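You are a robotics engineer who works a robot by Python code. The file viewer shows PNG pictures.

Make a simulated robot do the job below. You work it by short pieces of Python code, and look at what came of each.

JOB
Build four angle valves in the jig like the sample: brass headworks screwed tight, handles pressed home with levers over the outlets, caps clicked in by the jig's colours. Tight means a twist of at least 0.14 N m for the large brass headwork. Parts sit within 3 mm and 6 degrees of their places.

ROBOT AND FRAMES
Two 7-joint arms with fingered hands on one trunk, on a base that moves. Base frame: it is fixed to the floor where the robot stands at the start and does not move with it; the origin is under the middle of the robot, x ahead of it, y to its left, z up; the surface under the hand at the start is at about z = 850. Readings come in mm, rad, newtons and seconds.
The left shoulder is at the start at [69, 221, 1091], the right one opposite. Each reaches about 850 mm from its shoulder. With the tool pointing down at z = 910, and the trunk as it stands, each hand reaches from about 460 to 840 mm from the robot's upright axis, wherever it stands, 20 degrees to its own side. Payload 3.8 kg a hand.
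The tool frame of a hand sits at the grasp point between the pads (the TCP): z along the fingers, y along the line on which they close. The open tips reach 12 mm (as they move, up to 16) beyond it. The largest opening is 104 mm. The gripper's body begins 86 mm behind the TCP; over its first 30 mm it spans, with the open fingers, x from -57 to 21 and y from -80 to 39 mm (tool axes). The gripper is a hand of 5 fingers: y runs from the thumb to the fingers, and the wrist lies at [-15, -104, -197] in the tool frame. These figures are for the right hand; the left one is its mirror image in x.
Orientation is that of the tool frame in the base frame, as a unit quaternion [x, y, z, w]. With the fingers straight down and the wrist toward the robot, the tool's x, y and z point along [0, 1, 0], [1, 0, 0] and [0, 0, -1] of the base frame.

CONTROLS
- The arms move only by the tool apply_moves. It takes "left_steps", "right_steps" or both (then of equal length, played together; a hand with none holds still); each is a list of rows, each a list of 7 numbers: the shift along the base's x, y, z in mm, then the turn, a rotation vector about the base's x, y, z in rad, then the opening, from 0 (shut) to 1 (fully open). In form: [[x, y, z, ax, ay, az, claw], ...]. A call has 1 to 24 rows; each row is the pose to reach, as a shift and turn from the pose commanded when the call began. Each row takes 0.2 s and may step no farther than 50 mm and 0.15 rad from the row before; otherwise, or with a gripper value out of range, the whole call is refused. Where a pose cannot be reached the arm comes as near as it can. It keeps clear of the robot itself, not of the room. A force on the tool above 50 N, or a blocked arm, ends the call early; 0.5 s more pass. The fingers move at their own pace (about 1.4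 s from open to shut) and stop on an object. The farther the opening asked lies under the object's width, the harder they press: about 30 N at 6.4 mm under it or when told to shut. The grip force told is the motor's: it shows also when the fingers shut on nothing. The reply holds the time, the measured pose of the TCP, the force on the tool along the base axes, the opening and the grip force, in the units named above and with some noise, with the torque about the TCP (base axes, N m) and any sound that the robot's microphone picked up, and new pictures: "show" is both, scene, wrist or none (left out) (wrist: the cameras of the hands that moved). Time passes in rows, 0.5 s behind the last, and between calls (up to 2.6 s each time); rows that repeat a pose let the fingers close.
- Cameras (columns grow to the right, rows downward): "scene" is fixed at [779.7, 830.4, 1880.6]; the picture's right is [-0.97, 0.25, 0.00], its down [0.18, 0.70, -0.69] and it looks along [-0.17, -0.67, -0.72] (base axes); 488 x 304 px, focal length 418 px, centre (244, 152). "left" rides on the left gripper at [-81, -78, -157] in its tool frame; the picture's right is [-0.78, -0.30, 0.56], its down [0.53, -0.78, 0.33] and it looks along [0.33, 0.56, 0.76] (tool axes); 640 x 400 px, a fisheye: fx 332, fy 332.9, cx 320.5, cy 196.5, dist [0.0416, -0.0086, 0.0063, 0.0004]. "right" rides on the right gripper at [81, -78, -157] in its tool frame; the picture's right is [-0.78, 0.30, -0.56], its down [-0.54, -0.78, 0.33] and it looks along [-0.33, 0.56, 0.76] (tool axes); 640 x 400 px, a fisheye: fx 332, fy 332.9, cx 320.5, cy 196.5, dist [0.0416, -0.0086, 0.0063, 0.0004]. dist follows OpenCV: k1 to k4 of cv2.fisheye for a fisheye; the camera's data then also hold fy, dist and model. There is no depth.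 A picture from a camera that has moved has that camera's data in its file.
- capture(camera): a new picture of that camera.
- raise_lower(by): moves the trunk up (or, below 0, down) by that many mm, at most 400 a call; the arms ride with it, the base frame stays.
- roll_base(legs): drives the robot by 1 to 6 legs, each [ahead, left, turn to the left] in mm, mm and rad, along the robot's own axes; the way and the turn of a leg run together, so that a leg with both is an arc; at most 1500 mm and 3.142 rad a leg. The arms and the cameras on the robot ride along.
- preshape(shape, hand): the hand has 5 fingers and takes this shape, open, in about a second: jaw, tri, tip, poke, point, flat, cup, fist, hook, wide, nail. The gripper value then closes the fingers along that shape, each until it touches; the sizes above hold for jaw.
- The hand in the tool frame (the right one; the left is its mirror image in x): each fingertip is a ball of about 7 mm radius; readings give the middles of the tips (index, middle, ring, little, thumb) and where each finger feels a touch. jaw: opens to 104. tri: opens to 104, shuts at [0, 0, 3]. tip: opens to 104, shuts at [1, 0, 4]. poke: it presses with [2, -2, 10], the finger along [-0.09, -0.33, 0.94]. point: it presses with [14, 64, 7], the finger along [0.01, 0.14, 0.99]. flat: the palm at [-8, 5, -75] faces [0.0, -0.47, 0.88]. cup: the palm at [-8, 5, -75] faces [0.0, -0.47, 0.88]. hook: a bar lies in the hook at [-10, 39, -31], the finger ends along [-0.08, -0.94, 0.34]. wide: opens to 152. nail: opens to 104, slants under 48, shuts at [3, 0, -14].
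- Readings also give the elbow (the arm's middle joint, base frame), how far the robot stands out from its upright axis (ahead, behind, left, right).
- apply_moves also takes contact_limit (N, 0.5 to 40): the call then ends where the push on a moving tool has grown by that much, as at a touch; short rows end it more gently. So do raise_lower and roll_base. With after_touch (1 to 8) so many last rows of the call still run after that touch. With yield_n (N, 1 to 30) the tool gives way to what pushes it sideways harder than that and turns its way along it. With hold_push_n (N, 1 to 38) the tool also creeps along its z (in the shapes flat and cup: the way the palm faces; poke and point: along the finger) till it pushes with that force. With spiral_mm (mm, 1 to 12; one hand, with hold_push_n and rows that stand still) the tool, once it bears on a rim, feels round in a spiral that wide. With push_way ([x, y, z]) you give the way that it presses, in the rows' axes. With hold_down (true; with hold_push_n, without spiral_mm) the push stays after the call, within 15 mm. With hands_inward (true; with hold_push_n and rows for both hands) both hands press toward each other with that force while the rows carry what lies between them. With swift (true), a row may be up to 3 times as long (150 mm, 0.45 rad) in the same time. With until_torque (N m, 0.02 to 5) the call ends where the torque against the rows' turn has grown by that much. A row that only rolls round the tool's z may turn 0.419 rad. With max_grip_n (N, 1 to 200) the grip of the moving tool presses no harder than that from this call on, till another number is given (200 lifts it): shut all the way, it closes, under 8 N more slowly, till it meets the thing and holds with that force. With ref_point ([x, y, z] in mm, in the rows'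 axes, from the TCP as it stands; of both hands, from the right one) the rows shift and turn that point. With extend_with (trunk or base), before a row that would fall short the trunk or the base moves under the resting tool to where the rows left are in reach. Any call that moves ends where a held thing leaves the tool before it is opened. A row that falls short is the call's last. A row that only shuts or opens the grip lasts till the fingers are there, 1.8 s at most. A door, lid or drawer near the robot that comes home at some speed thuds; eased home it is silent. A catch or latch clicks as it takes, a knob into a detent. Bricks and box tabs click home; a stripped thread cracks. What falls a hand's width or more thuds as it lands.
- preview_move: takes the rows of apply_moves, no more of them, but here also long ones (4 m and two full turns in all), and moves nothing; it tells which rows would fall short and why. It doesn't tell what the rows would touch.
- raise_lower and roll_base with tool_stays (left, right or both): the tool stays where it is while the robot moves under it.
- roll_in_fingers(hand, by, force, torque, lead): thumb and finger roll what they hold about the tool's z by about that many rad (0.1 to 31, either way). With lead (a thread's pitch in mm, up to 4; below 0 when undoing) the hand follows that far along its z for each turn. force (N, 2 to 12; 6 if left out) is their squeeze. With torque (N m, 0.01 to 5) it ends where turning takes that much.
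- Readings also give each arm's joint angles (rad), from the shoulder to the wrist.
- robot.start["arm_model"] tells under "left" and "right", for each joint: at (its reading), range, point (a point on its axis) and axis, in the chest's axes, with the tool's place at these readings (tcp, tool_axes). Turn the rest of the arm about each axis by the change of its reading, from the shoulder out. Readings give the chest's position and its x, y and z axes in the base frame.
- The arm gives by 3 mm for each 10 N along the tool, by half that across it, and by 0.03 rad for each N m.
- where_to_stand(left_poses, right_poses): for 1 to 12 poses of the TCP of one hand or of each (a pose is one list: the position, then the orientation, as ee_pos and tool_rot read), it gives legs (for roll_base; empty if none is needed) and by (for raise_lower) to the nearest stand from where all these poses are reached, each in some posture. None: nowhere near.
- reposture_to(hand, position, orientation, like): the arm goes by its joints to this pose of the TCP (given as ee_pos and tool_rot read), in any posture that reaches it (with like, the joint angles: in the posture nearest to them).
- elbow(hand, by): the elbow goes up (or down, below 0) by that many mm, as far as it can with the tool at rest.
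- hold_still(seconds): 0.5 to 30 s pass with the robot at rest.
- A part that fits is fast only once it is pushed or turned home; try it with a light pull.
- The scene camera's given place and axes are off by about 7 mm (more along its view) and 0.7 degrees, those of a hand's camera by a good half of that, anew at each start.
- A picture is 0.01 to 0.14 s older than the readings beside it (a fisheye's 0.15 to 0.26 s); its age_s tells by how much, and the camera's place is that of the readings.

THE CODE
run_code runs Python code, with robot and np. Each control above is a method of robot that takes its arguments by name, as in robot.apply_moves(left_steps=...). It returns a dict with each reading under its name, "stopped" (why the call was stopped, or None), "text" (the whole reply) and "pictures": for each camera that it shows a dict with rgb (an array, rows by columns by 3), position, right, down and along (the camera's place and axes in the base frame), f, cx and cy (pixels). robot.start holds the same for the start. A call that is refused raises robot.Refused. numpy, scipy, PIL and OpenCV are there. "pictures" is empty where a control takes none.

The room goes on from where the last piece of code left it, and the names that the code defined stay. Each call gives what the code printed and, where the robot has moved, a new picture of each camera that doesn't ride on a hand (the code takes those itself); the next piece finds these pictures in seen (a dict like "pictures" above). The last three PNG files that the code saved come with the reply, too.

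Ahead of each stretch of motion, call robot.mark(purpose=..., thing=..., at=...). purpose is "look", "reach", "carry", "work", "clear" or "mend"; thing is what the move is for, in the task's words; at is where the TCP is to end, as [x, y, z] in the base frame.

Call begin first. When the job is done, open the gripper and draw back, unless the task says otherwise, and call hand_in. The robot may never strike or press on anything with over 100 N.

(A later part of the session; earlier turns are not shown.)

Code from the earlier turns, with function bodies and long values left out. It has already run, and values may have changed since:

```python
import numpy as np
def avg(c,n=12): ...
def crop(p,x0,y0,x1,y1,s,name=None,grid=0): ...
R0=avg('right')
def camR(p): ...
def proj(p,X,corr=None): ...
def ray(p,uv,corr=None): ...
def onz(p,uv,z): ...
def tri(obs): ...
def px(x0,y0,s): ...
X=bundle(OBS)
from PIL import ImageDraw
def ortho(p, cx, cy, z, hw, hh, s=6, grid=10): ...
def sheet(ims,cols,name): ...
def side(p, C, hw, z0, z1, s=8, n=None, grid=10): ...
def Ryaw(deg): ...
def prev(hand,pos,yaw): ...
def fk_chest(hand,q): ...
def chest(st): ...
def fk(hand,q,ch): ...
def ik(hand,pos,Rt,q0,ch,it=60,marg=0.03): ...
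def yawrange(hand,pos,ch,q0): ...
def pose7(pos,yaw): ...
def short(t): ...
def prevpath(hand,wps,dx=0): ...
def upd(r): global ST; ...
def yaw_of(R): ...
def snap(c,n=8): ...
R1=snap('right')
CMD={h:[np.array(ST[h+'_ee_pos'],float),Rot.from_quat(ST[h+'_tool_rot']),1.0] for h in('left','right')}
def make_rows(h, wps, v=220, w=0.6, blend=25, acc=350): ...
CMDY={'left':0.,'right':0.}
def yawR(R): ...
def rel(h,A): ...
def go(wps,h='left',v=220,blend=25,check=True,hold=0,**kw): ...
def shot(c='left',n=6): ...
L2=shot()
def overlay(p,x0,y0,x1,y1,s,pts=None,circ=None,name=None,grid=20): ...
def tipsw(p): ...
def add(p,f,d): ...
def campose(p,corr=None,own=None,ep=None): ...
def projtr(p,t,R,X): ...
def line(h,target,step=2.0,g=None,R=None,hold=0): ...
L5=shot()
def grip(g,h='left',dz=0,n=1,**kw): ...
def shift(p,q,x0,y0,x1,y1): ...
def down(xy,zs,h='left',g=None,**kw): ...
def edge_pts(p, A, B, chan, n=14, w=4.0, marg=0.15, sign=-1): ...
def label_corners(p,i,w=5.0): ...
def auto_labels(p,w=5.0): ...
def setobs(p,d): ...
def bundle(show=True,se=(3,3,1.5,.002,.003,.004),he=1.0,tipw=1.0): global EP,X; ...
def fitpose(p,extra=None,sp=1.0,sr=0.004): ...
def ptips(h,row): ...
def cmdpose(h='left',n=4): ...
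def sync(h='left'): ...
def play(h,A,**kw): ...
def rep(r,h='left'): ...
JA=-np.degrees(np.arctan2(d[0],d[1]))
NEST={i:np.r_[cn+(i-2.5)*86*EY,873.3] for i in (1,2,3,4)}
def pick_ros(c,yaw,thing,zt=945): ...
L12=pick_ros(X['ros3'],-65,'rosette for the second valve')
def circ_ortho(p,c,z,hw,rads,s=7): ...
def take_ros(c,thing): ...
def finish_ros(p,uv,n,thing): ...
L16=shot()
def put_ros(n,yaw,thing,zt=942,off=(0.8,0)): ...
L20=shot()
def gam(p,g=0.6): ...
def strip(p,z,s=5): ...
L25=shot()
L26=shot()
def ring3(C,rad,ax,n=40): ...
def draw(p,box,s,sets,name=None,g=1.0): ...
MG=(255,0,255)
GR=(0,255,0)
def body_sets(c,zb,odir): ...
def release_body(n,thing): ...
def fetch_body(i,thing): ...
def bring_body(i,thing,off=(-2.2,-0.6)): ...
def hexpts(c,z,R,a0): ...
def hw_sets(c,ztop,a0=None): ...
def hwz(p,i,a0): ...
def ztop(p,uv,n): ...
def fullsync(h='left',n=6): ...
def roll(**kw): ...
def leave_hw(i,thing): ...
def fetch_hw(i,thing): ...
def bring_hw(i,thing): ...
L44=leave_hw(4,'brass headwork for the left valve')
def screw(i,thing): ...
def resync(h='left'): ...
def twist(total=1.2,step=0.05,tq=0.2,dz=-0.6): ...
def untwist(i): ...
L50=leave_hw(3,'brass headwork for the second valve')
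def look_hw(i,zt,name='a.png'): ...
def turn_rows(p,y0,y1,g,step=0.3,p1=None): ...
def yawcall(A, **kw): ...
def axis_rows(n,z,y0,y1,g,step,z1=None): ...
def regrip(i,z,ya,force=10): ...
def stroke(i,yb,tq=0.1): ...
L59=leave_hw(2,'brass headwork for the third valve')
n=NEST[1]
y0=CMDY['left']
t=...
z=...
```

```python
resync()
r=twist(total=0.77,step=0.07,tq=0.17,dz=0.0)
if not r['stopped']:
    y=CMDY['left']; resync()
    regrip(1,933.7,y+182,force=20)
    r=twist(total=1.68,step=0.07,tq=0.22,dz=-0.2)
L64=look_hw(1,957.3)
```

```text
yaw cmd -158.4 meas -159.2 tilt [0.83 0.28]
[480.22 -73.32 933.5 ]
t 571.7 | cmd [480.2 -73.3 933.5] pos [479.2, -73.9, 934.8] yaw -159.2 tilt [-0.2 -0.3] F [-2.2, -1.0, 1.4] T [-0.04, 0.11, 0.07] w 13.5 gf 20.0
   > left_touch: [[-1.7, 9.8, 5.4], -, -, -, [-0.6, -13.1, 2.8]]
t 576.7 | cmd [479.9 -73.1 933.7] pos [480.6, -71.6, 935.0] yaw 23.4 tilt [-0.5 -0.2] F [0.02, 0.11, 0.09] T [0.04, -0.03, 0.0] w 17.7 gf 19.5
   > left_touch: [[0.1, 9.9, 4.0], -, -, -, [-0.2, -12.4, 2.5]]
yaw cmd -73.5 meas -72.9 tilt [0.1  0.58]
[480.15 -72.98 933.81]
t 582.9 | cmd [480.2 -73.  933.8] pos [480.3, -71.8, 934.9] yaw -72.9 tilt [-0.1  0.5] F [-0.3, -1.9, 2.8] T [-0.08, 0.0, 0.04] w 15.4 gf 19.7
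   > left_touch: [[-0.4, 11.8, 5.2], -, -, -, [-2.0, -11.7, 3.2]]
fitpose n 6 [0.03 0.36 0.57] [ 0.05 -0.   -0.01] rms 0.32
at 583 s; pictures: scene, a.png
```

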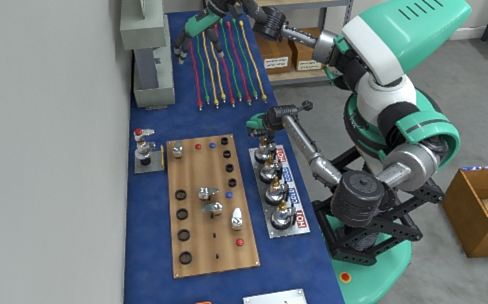

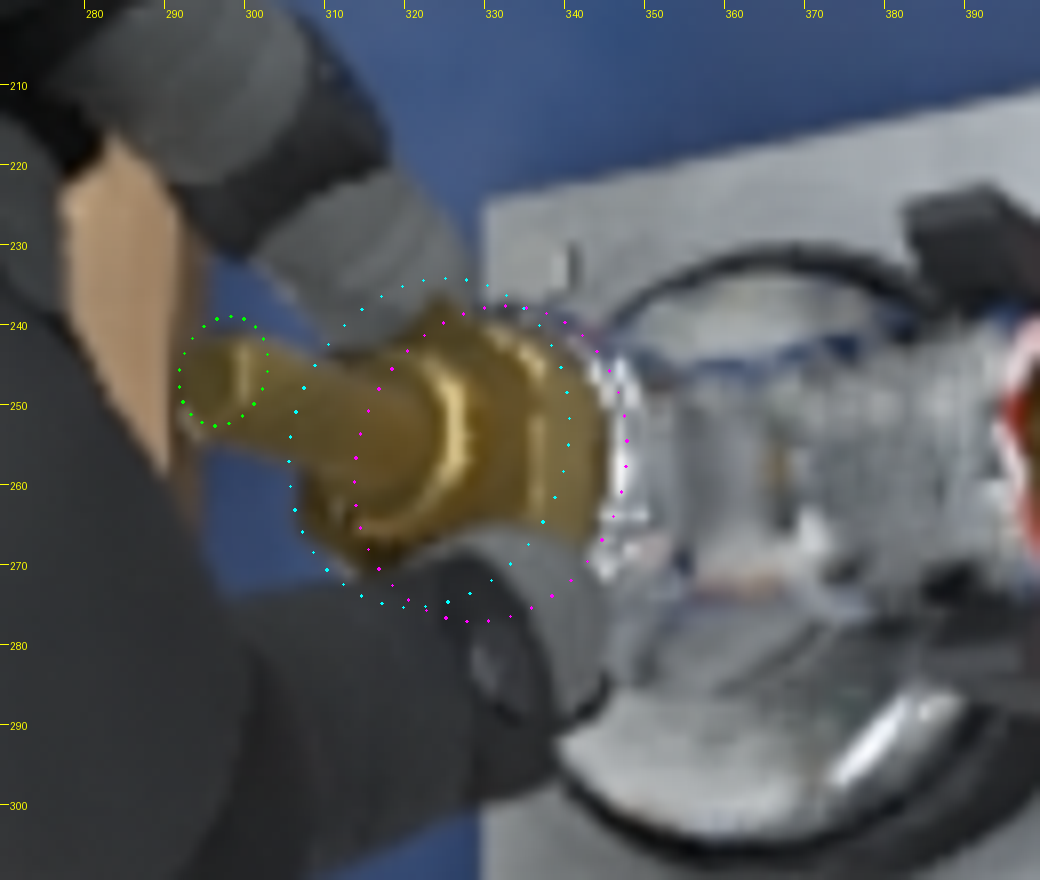

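```python
resync()
r=twist(total=1.47,step=0.07,tq=0.2,dz=0.0)
L65=look_hw(1,957.3)
```

```text
yaw cmd -135.6 meas -134.3 tilt [-0.3  -0.75]
[479.54 -74.25 934.15]
t 587.6 | cmd [479.5 -74.2 934.2] pos [479.8, -73.4, 934.3] yaw -134.3 tilt [-0.3 -0.1] F [-1.9, -2.4, 1.1] T [-0.01, 0.01, 0.2] w 14.8 gf 20.0
   STOP stopped in row 16 (left hand): the torque grew by the amount asked; the commanded pose is now the measured one
   > left_touch: [[-1.6, 11.8, 4.1], -, -, -, [-1.5, -11.1, 3.4]]
fitpose n 8 [-0.08  0.44  0.4 ] [0.02 0.02 0.1 ] rms 0.25
at 588 s; pictures: scene, a.png
```

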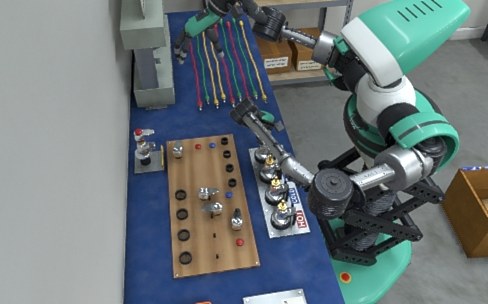

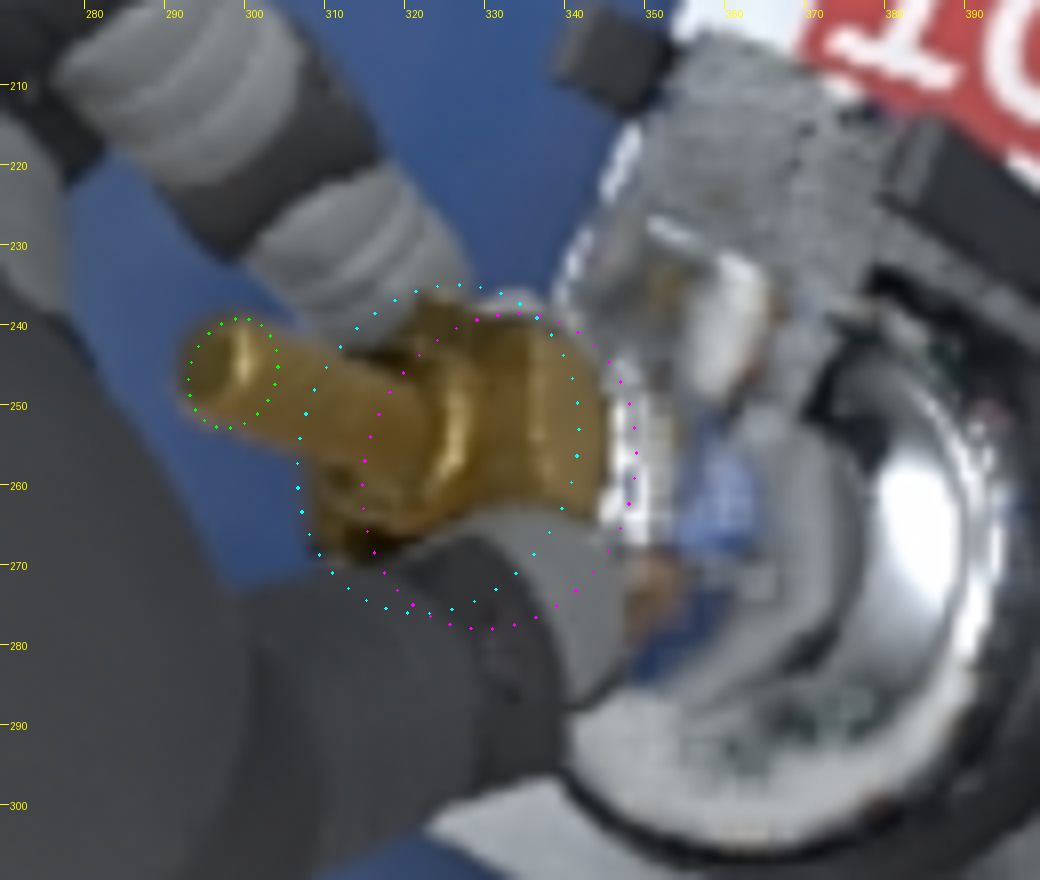

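```python
CMD['left'][1]=Ryaw(CMDY['left']); sync()
robot.mark(purpose='clear',thing='brass headwork for the right valve',at=[n[0],n[1],978])
untwist(1); resync()
L66=leave_hw(1,'brass headwork for the right valve'); resync()
def hexview(p,i):
    n=NEST[i]; im=circ_ortho(p,n,932.5,20,[],12); d=ImageDraw.Draw(im)
    for q in hexpts(n,932.5,12.6,JA+30):
        u=(20+n[1]-q[1])*12; v=(20+n[0]-q[0])*12; d.ellipse([u-1,v-1,u+1,v+1],fill=MG)
    return im
sheet([hexview(L44,4),hexview(L50,3),hexview(L59,2),hexview(L66,1)],4,'b.png')
HA={1:-97.,2:174.,3:0.,4:-102.}
def handle_outline(c,a):
    h=np.array([[-14,0],[-14,7],[-11,12],[-6,14],[6,14],[14,13],[25,11.5],[35,9],[44,6],[46,0]],float)
    P=np.concatenate([np.linspace(h[k],h[k+1],4,endpoint=False) for k in range(len(h)-1)]+[h[-1:]]); P=np.r_[P,P*[1,-1],np.c_[np.arange(0,46,3),np.zeros(16)]]
    ca,sa=np.cos(np.radians(a)),np.sin(np.radians(a)); return np.c_[c[0]+P[:,0]*ca-P[:,1]*sa,c[1]+P[:,0]*sa+P[:,1]*ca]
def hview(p,c,a,z,s=7,hw=42):
    m=np.array(c[:2])+15*np.array([np.cos(np.radians(a)),np.sin(np.radians(a))]); im=ortho(p,m[0],m[1],z,hw,hw,s); d=ImageDraw.Draw(im)
    for q in np.r_[handle_outline(c,a),ring3([c[0],c[1],0],8,[0,0,1],20)[:,:2]]:
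        u=(hw+m[1]-q[1])*s; v=(hw+m[0]-q[0])*s; d.ellipse([u-1,v-1,u+1,v+1],fill=MG)
    return im
sheet([hview(p,X['hd%d'%i],HA[i],889.5,6) for p,i in ((L25,1),(L16,1),(R1,1),(L2,2),(L12,2),(R1,2),(L2,3),(L5,3),(R1,3),(L2,4),(L5,4),(R0,4))],3,'c.png')
```

```text
t 589.5 | cmd [479.9 -73.1 934.2] pos [479.6, -72.2, 934.0] yaw -126.8 tilt [-0.4 -0.1] F [0.6, 0.5, 0.5] T [-0.04, -0.02, -0.01] w 38.0 gf 0.0
t 590.8 | cmd [479.9 -73.1 978. ] pos [480.1, -72.4, 978.0] yaw -126.8 tilt [0.3 0.3] F [0.0, -1.5, -0.2] T [-0.01, -0.01, -0.02] w 34.8 gf 0.0
fitpose n 10 [ 0.06  0.18 -0.52] [ 0.05 -0.02  0.07] rms 0.24
at 591 s; pictures: scene, a.png, b.png
```

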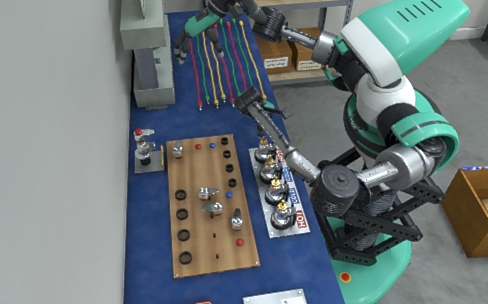

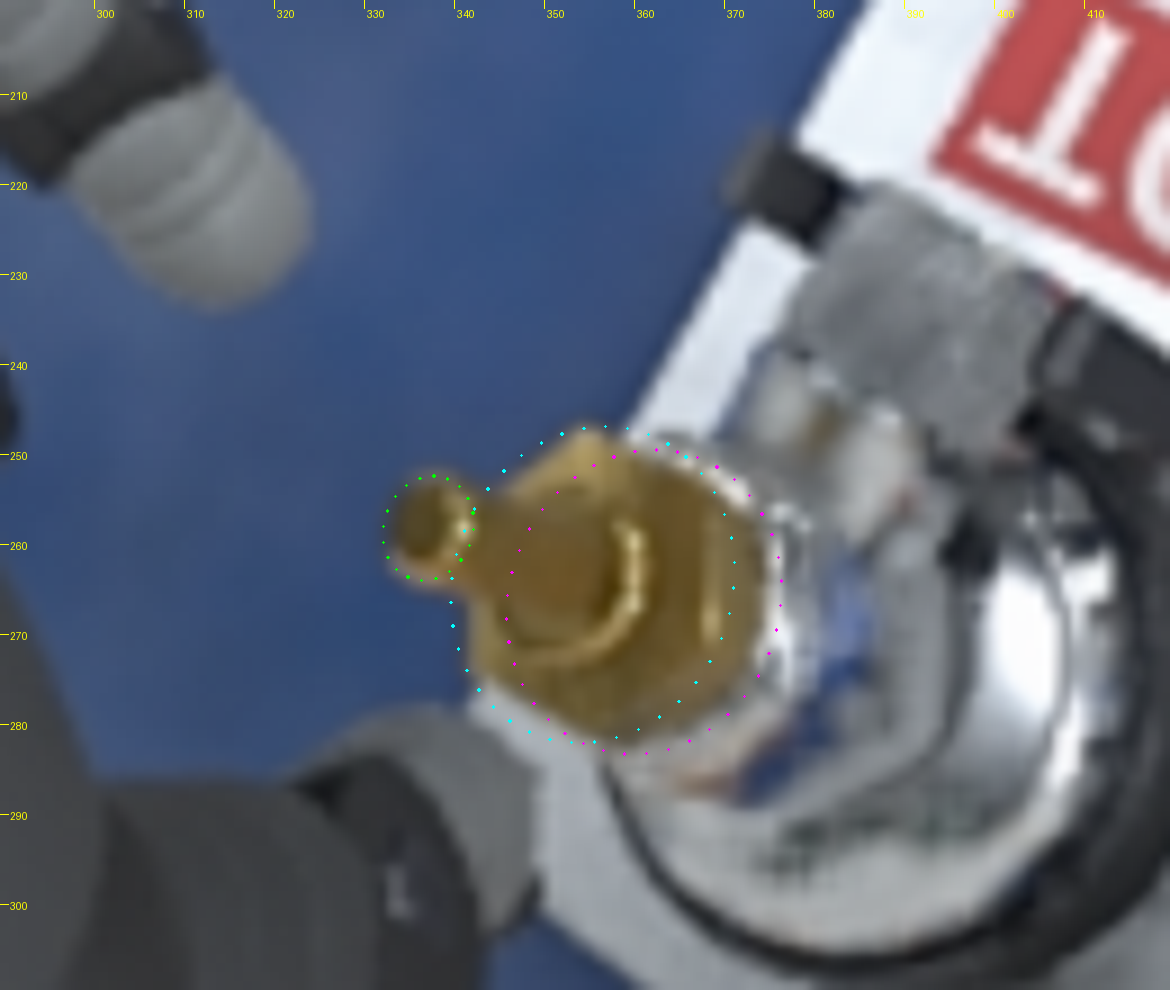

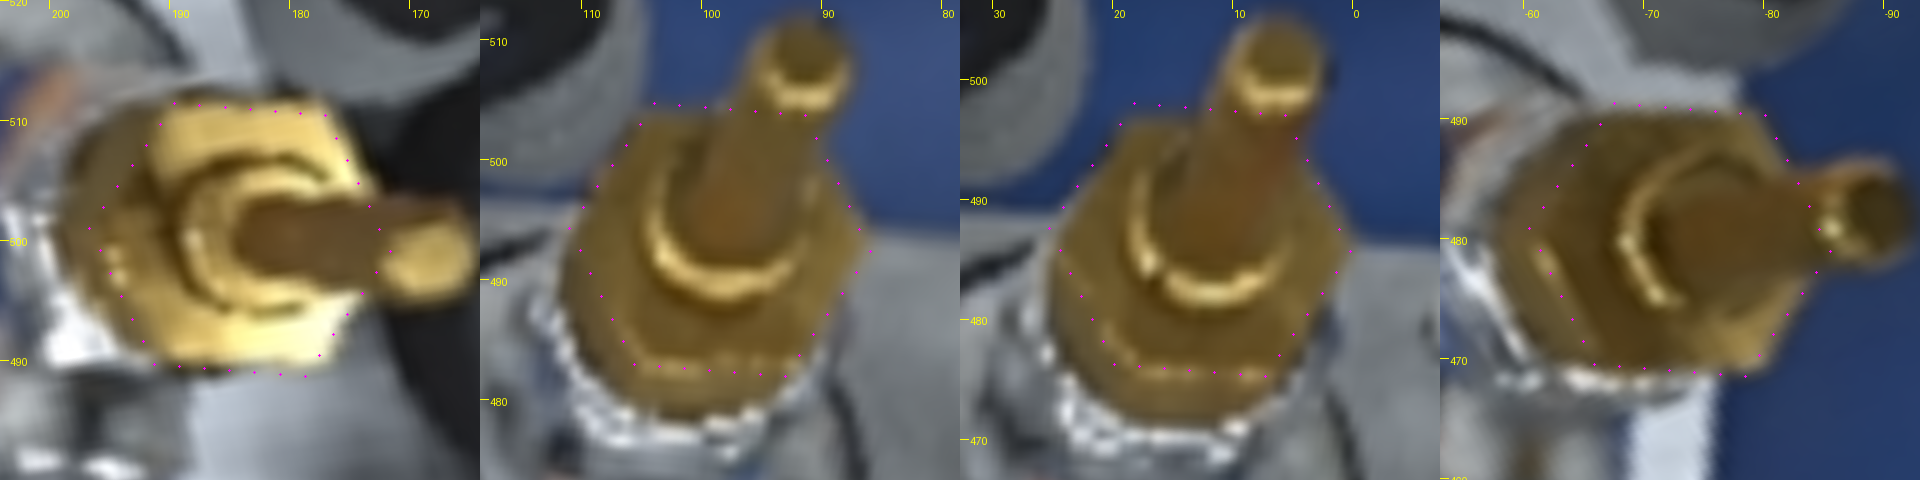

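View /workdir/runs/start0/c.png

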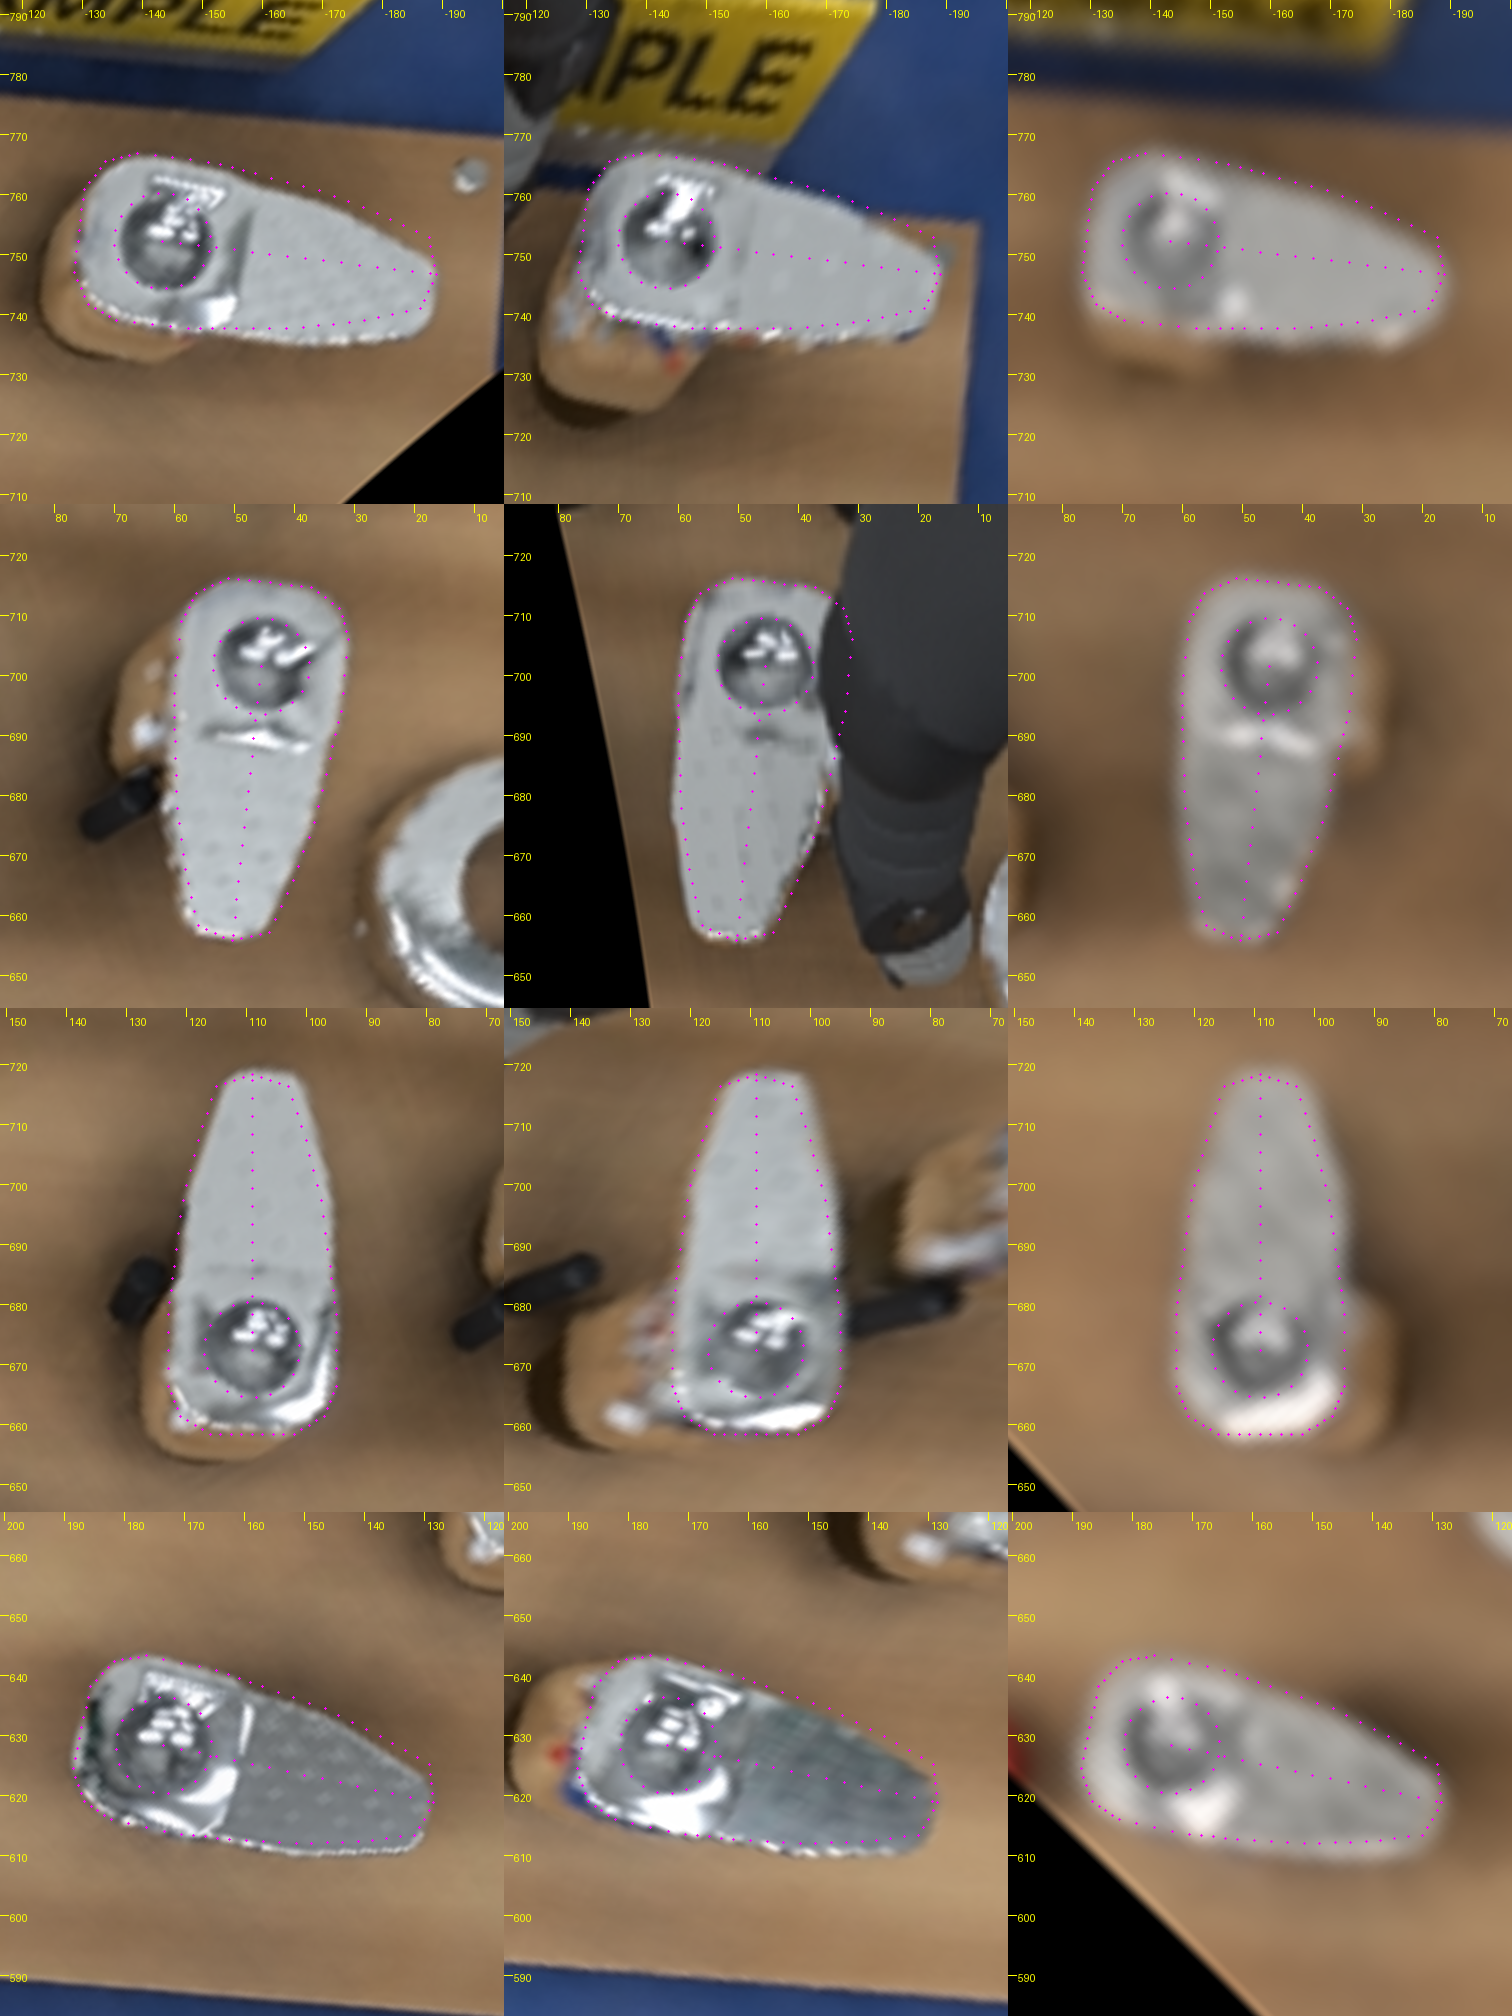

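```python
pics={k:v for k,v in globals().items() if isinstance(v,dict) and 'rgb' in v and 'position' in v}
out=[]
for k,p in pics.items():
    try:
        uv=proj(p,np.array([[790,-145,880.]]))[0]
    except Exception as e:
        continue
    H,W=p['rgb'].shape[:2]
    d=np.linalg.norm(np.array(p['position'])-[790,-145,880])
    if 20<uv[0]<W-20 and 20<uv[1]<H-20 and np.dot(np.array([790,-145,880])-p['position'],p['along'])>0: out.append((round(d),k,p.get('cam'),np.round(p['position']),uv.round(),'own' in p))
for o in sorted(out,key=lambda o:o[0])[:25]: print(o)
print(sorted(X.keys()))
```

```text
(229, 'L16', 'left', array([ 632.,  -71., 1028.]), array([295., 140.]), True)
(242, 'L26', 'left', array([ 685.,  -52., 1076.]), array([529.,  95.]), True)
(244, 'L15', 'left', array([ 633.,  -73., 1051.]), array([316., 155.]), True)
(257, 'L27', 'left', array([ 686.,  -53., 1096.]), array([528., 111.]), False)
(261, 'L25', 'left', array([ 687.,  -52., 1101.]), array([529., 115.]), True)
(299, 'L20', 'left', array([ 544.,  -62., 1029.]), array([188., 206.]), True)
(312, 'L19', 'left', array([ 544.,  -59., 1052.]), array([207., 212.]), False)
(326, 'L12', 'left', array([ 567.,   18., 1053.]), array([236., 135.]), True)
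(385, 'L39', 'left', array([ 499.,   51., 1040.]), array([197., 121.]), False)
(405, 'L38', 'left', array([ 498.,   52., 1080.]), array([221., 136.]), False)
(429, 'L23', 'left', array([ 409.,  -35., 1044.]), array([142., 206.]), True)
(445, 'L24', 'left', array([ 413.,  -36., 1090.]), array([172., 217.]), True)
(460, 'L21', 'left', array([ 375.,  -38., 1045.]), array([132., 211.]), True)
(461, 'L30', 'left', array([ 402.,   10., 1075.]), array([135., 339.]), True)
(471, 'L29', 'left', array([ 404.,   10., 1102.]), array([151., 340.]), True)
(475, 'L22', 'left', array([ 379.,  -37., 1092.]), array([160., 221.]), True)
(475, 'L28', 'left', array([ 404.,   11., 1110.]), array([156., 340.]), True)
(477, 'L64', 'left', array([ 380.,  -25., 1091.]), array([151., 251.]), True)
(481, 'L31', 'left', array([ 404.,   10., 1122.]), array([164., 340.]), True)
(481, 'L60', 'left', array([ 373.,  -39., 1096.]), array([163., 220.]), True)
(483, 'L6', 'left', array([ 634.,  288., 1027.]), array([215.,  24.]), False)
(483, 'L7', 'left', array([ 635.,  288., 1027.]), array([215.,  24.]), False)
(483, 'L17', 'left', array([ 382.,   47., 1052.]), array([152., 154.]), True)
(488, 'L52', 'left', array([ 382.,   13., 1095.]), array([222.,  98.]), True)
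(491, 'L32', 'left', array([ 411.,   95., 1078.]), array([129., 278.]), True)
['bc1', 'bc2', 'bore1', 'bore2', 'bore3', 'bore4', 'bs1', 'bs2', 'bs3', 'bs4', 'capB1', 'capB2', 'capR1', 'capR2', 'hd1', 'hd2', 'hd3', 'hd4', 'hw1', 'hw2', 'hw3', 'hw4', 'jc1', 'jc2', 'jc3', 'jc4', 'l1a', 'l1b', 'l1c', 'l1d', 'l2a', 'l2b', 'l2c', 'l2d', 'l3a', 'l3b', 'l3c', 'l3d', 'l4a', 'l4b', 'l4c', 'l4d', 'lip1', 'lip2', 'lip3', 'lip4', 'nest1', 'nest2', 'nest3', 'nest4', 'ros1', 'ros2', 'ros3', 'ros4']
at 591 s; pictures: none, as the robot has not moved
```

```python
def full(p,s=2,g=1.0): return crop(gam(p,g),0,0,p['rgb'].shape[1],p['rgb'].shape[0],s,None,20)
sheet([full(L16),full(L26),full(L12)],1,'a.png')
```

```text
at 591 s; pictures: none, as the robot has not moved
```

View /workdir/runs/start0/a.png

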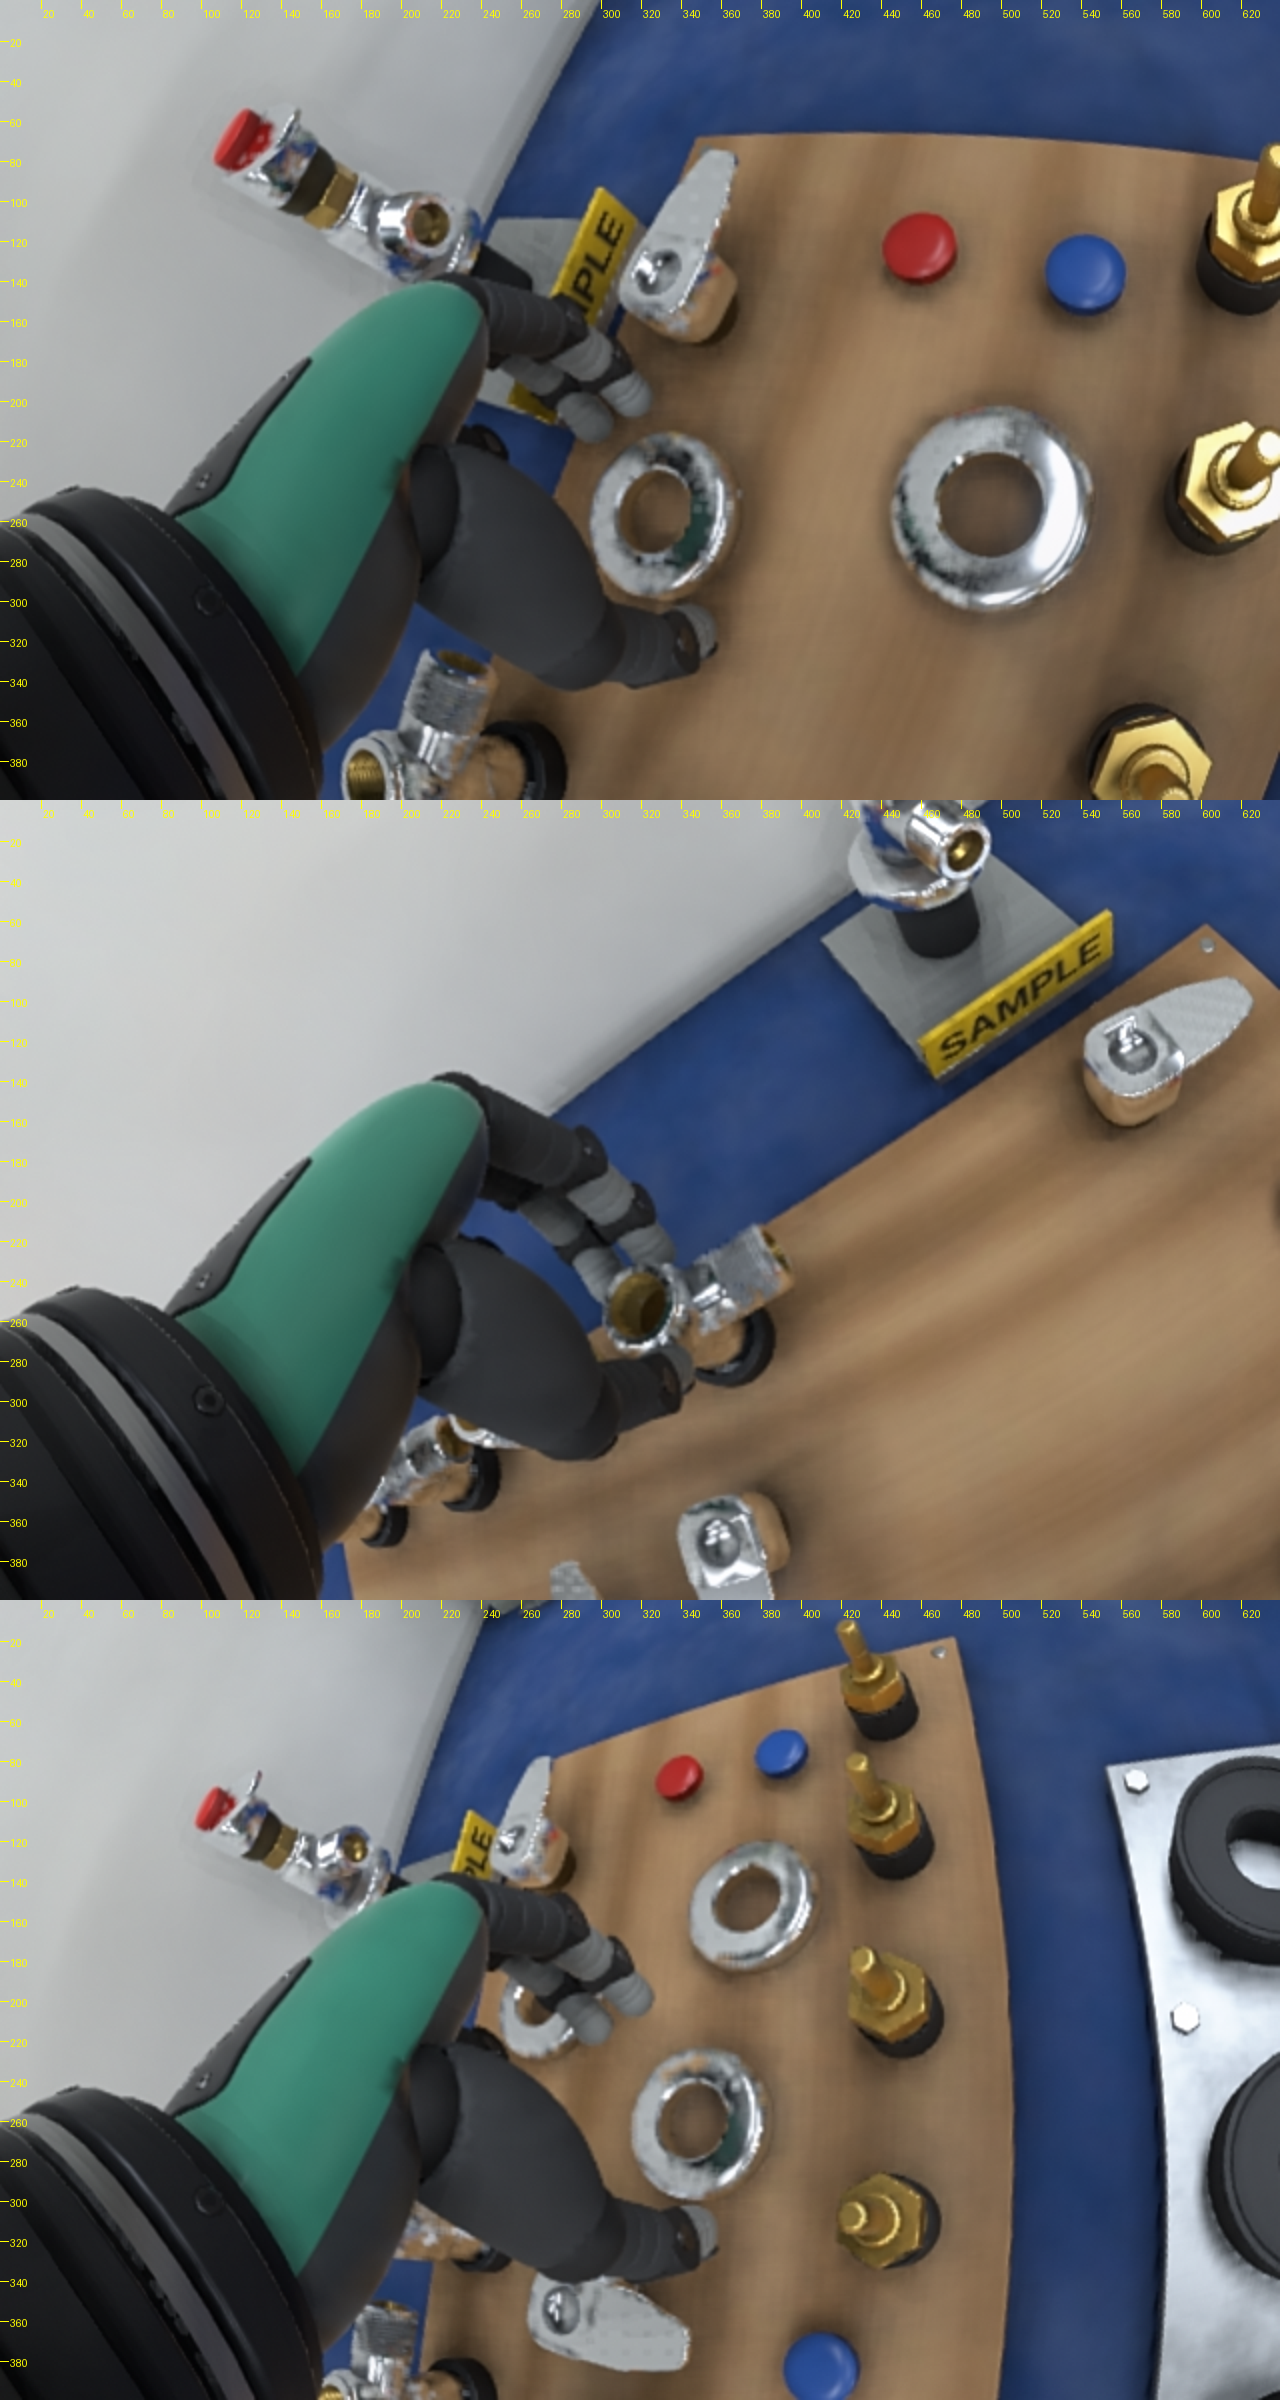

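```python
print('sign top',tri([(L16,(299,93.5)),(L26,(553,55)),(L12,(235,106))]))
print('lever tip',tri([(L16,(147,54)),(L12,(129,86))]))
print('outlet',tri([(L16,(214,111)),(L26,(480,24)),(L12,(177,124))]))
print(onz(L26,(460,119),875), onz(L26,(553,55),875))
ims=[side(L16,X['hd1'],50,850,905,7),side(L26,X['hd1'],50,850,905,7),side(L12,X['hd1'],50,850,905,7),side(L16,[859,-145],50,940,1005,7),side(L12,[859,-145],50,940,1005,7),side(L20,X['hd1'],50,850,905,7)]
sheet(ims,2,'a.png')
```

```text
sign top [ 802.48 -184.37  879.86]
lever tip [ 816.39 -147.51  989.81]
outlet [ 824.31 -142.39  928.32]
[813.2  -97.62 875.  ] [ 805.46 -186.25  875.  ]
at 591 s; pictures: a.png
```

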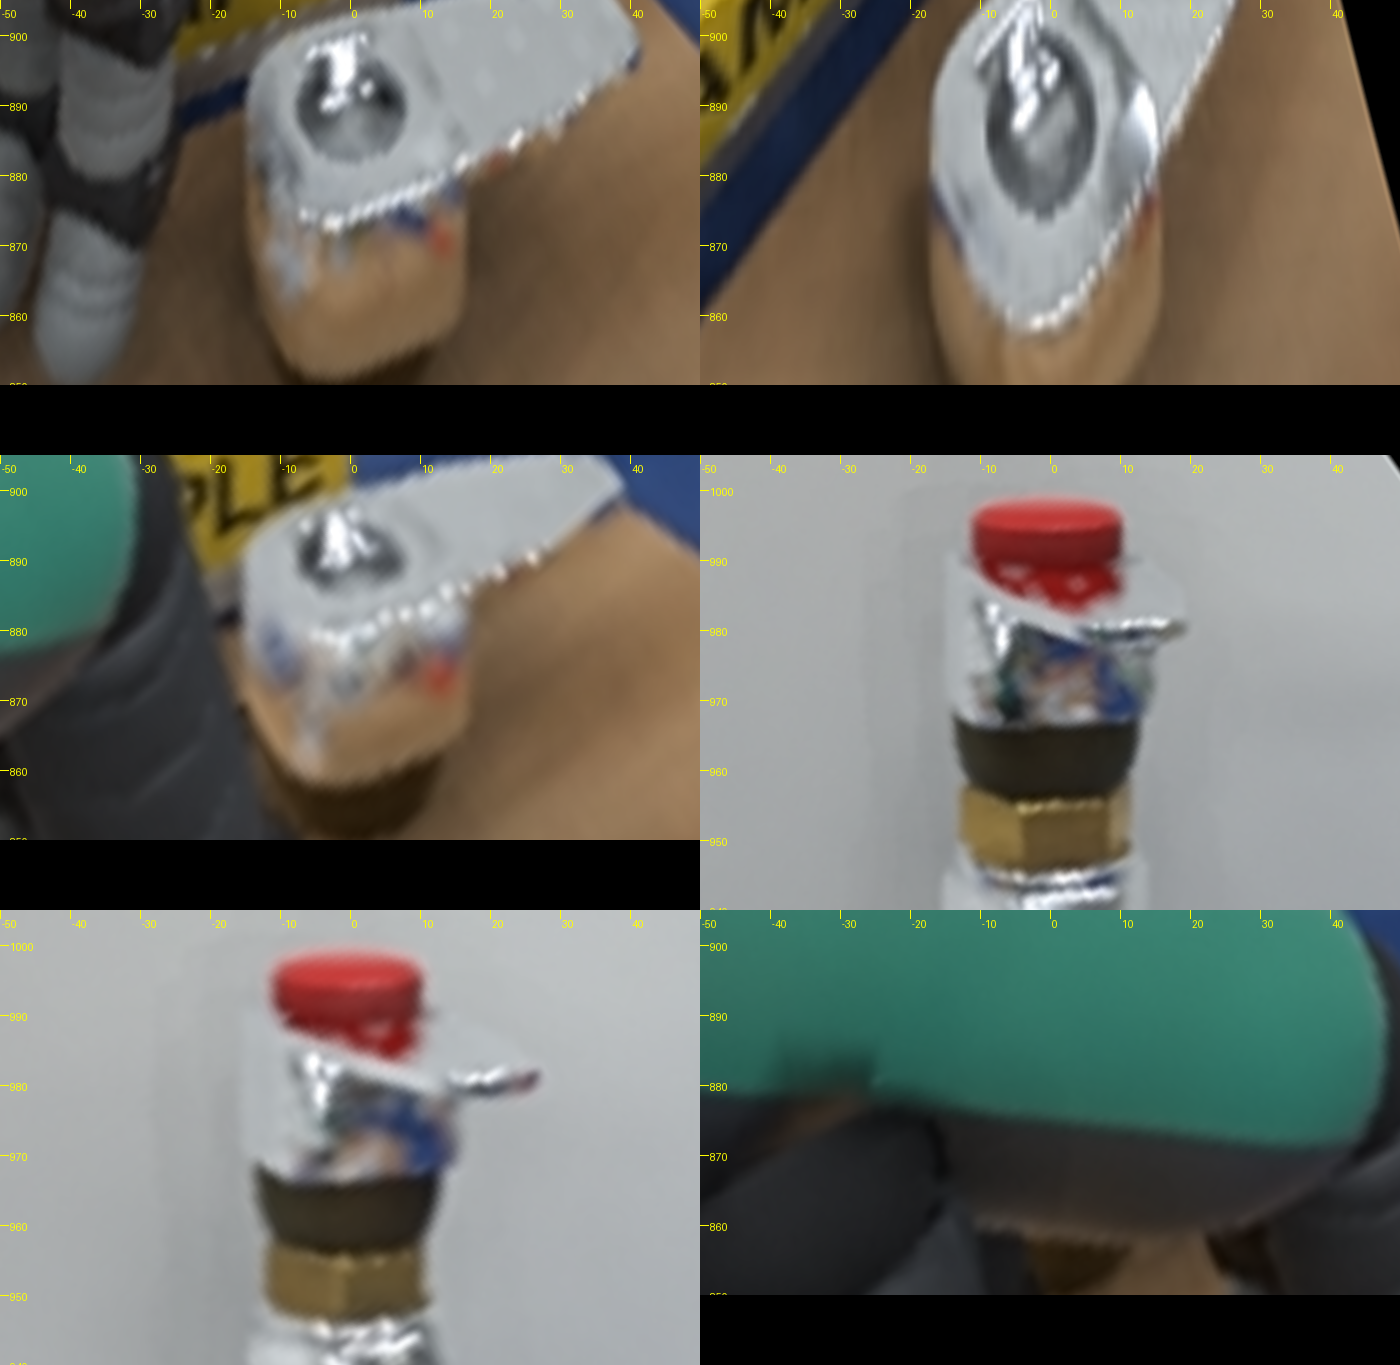

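View /workdir/runs/start0/a.png

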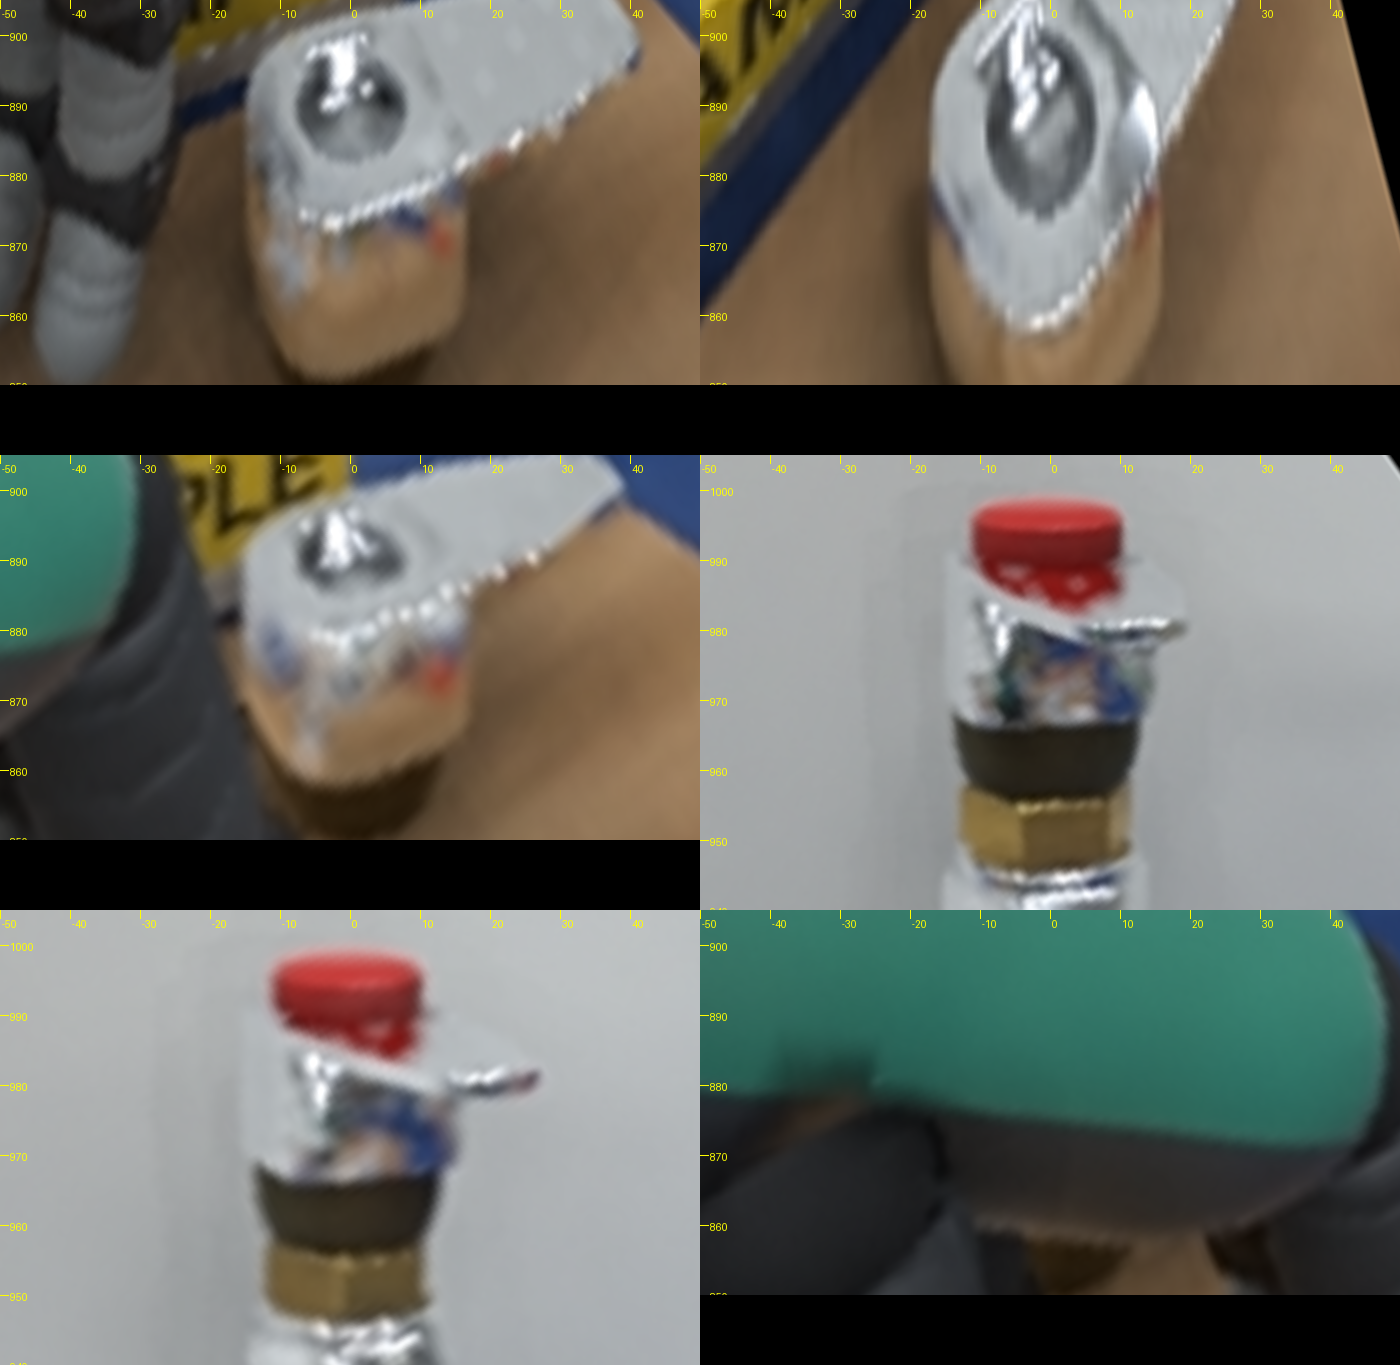

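```python
HA.update({1:-99.3,2:174.0,3:-1.0,4:-104.0})
def ydir(y): return np.array([np.cos(np.radians(y)),np.sin(np.radians(y)),0.])
def tcp_for(c,yaw,z,off=1.0): return np.r_[(np.array([c[0],c[1],0.])+off*ydir(yaw))[:2],z]
yaw=HA[1]+90
T=tcp_for(X['hd1'],yaw,912)
robot.mark(purpose='reach',thing='handle for the right valve',at=[float(T[0]),float(T[1]),884.0])
r=upd(robot.preshape(shape='tri',hand='left')); CMD['left'][2]=1.0; sync(); rep(r)
r=go([([540,-85,990],-105,0.7),([725,-139,950],yaw,0.44),(T,yaw,0.44)],hold=1,max_grip_n=20)
H1=shot(); 
try:
    setobs(H1,auto_labels(H1))
except Exception as e: print(e)
print(H1['tips'])
c=X['hd1']
draw(H1,(200,100,480,400),4,[(np.c_[handle_outline(c,HA[1]),np.full(len(handle_outline(c,HA[1])),890.5)],MG),(tipsw(H1),GR)],'a.png')
full(H1).save('b.png')
```

```text
t 591.7 | cmd [480.2 -72.7 978.2] pos [480.1, -72.4, 977.6] yaw -126.8 tilt [0.3 0.4] F [0.0, -0.2, 0.4] T [-0.01, 0.0, 0.0] w 96.0 gf 0.0
t 597.7 | cmd [ 753.3 -143.5  912. ] pos [754.1, -143.1, 913.6] yaw -9.2 tilt [ 0.4 -0.1] F [-0.2, 0.0, 0.9] T [0.03, 0.01, -0.02] w 45.9 gf 0.0
[[ -9.1  29.3   3.7]
 [  9.5  30.1   3.7]
 [ 25.1  -6.8 -54.4]
 [ 36.3  -8.3 -61.8]
 [  0.  -30.4   3.2]]
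at 598 s; pictures: scene, a.png, b.png
```

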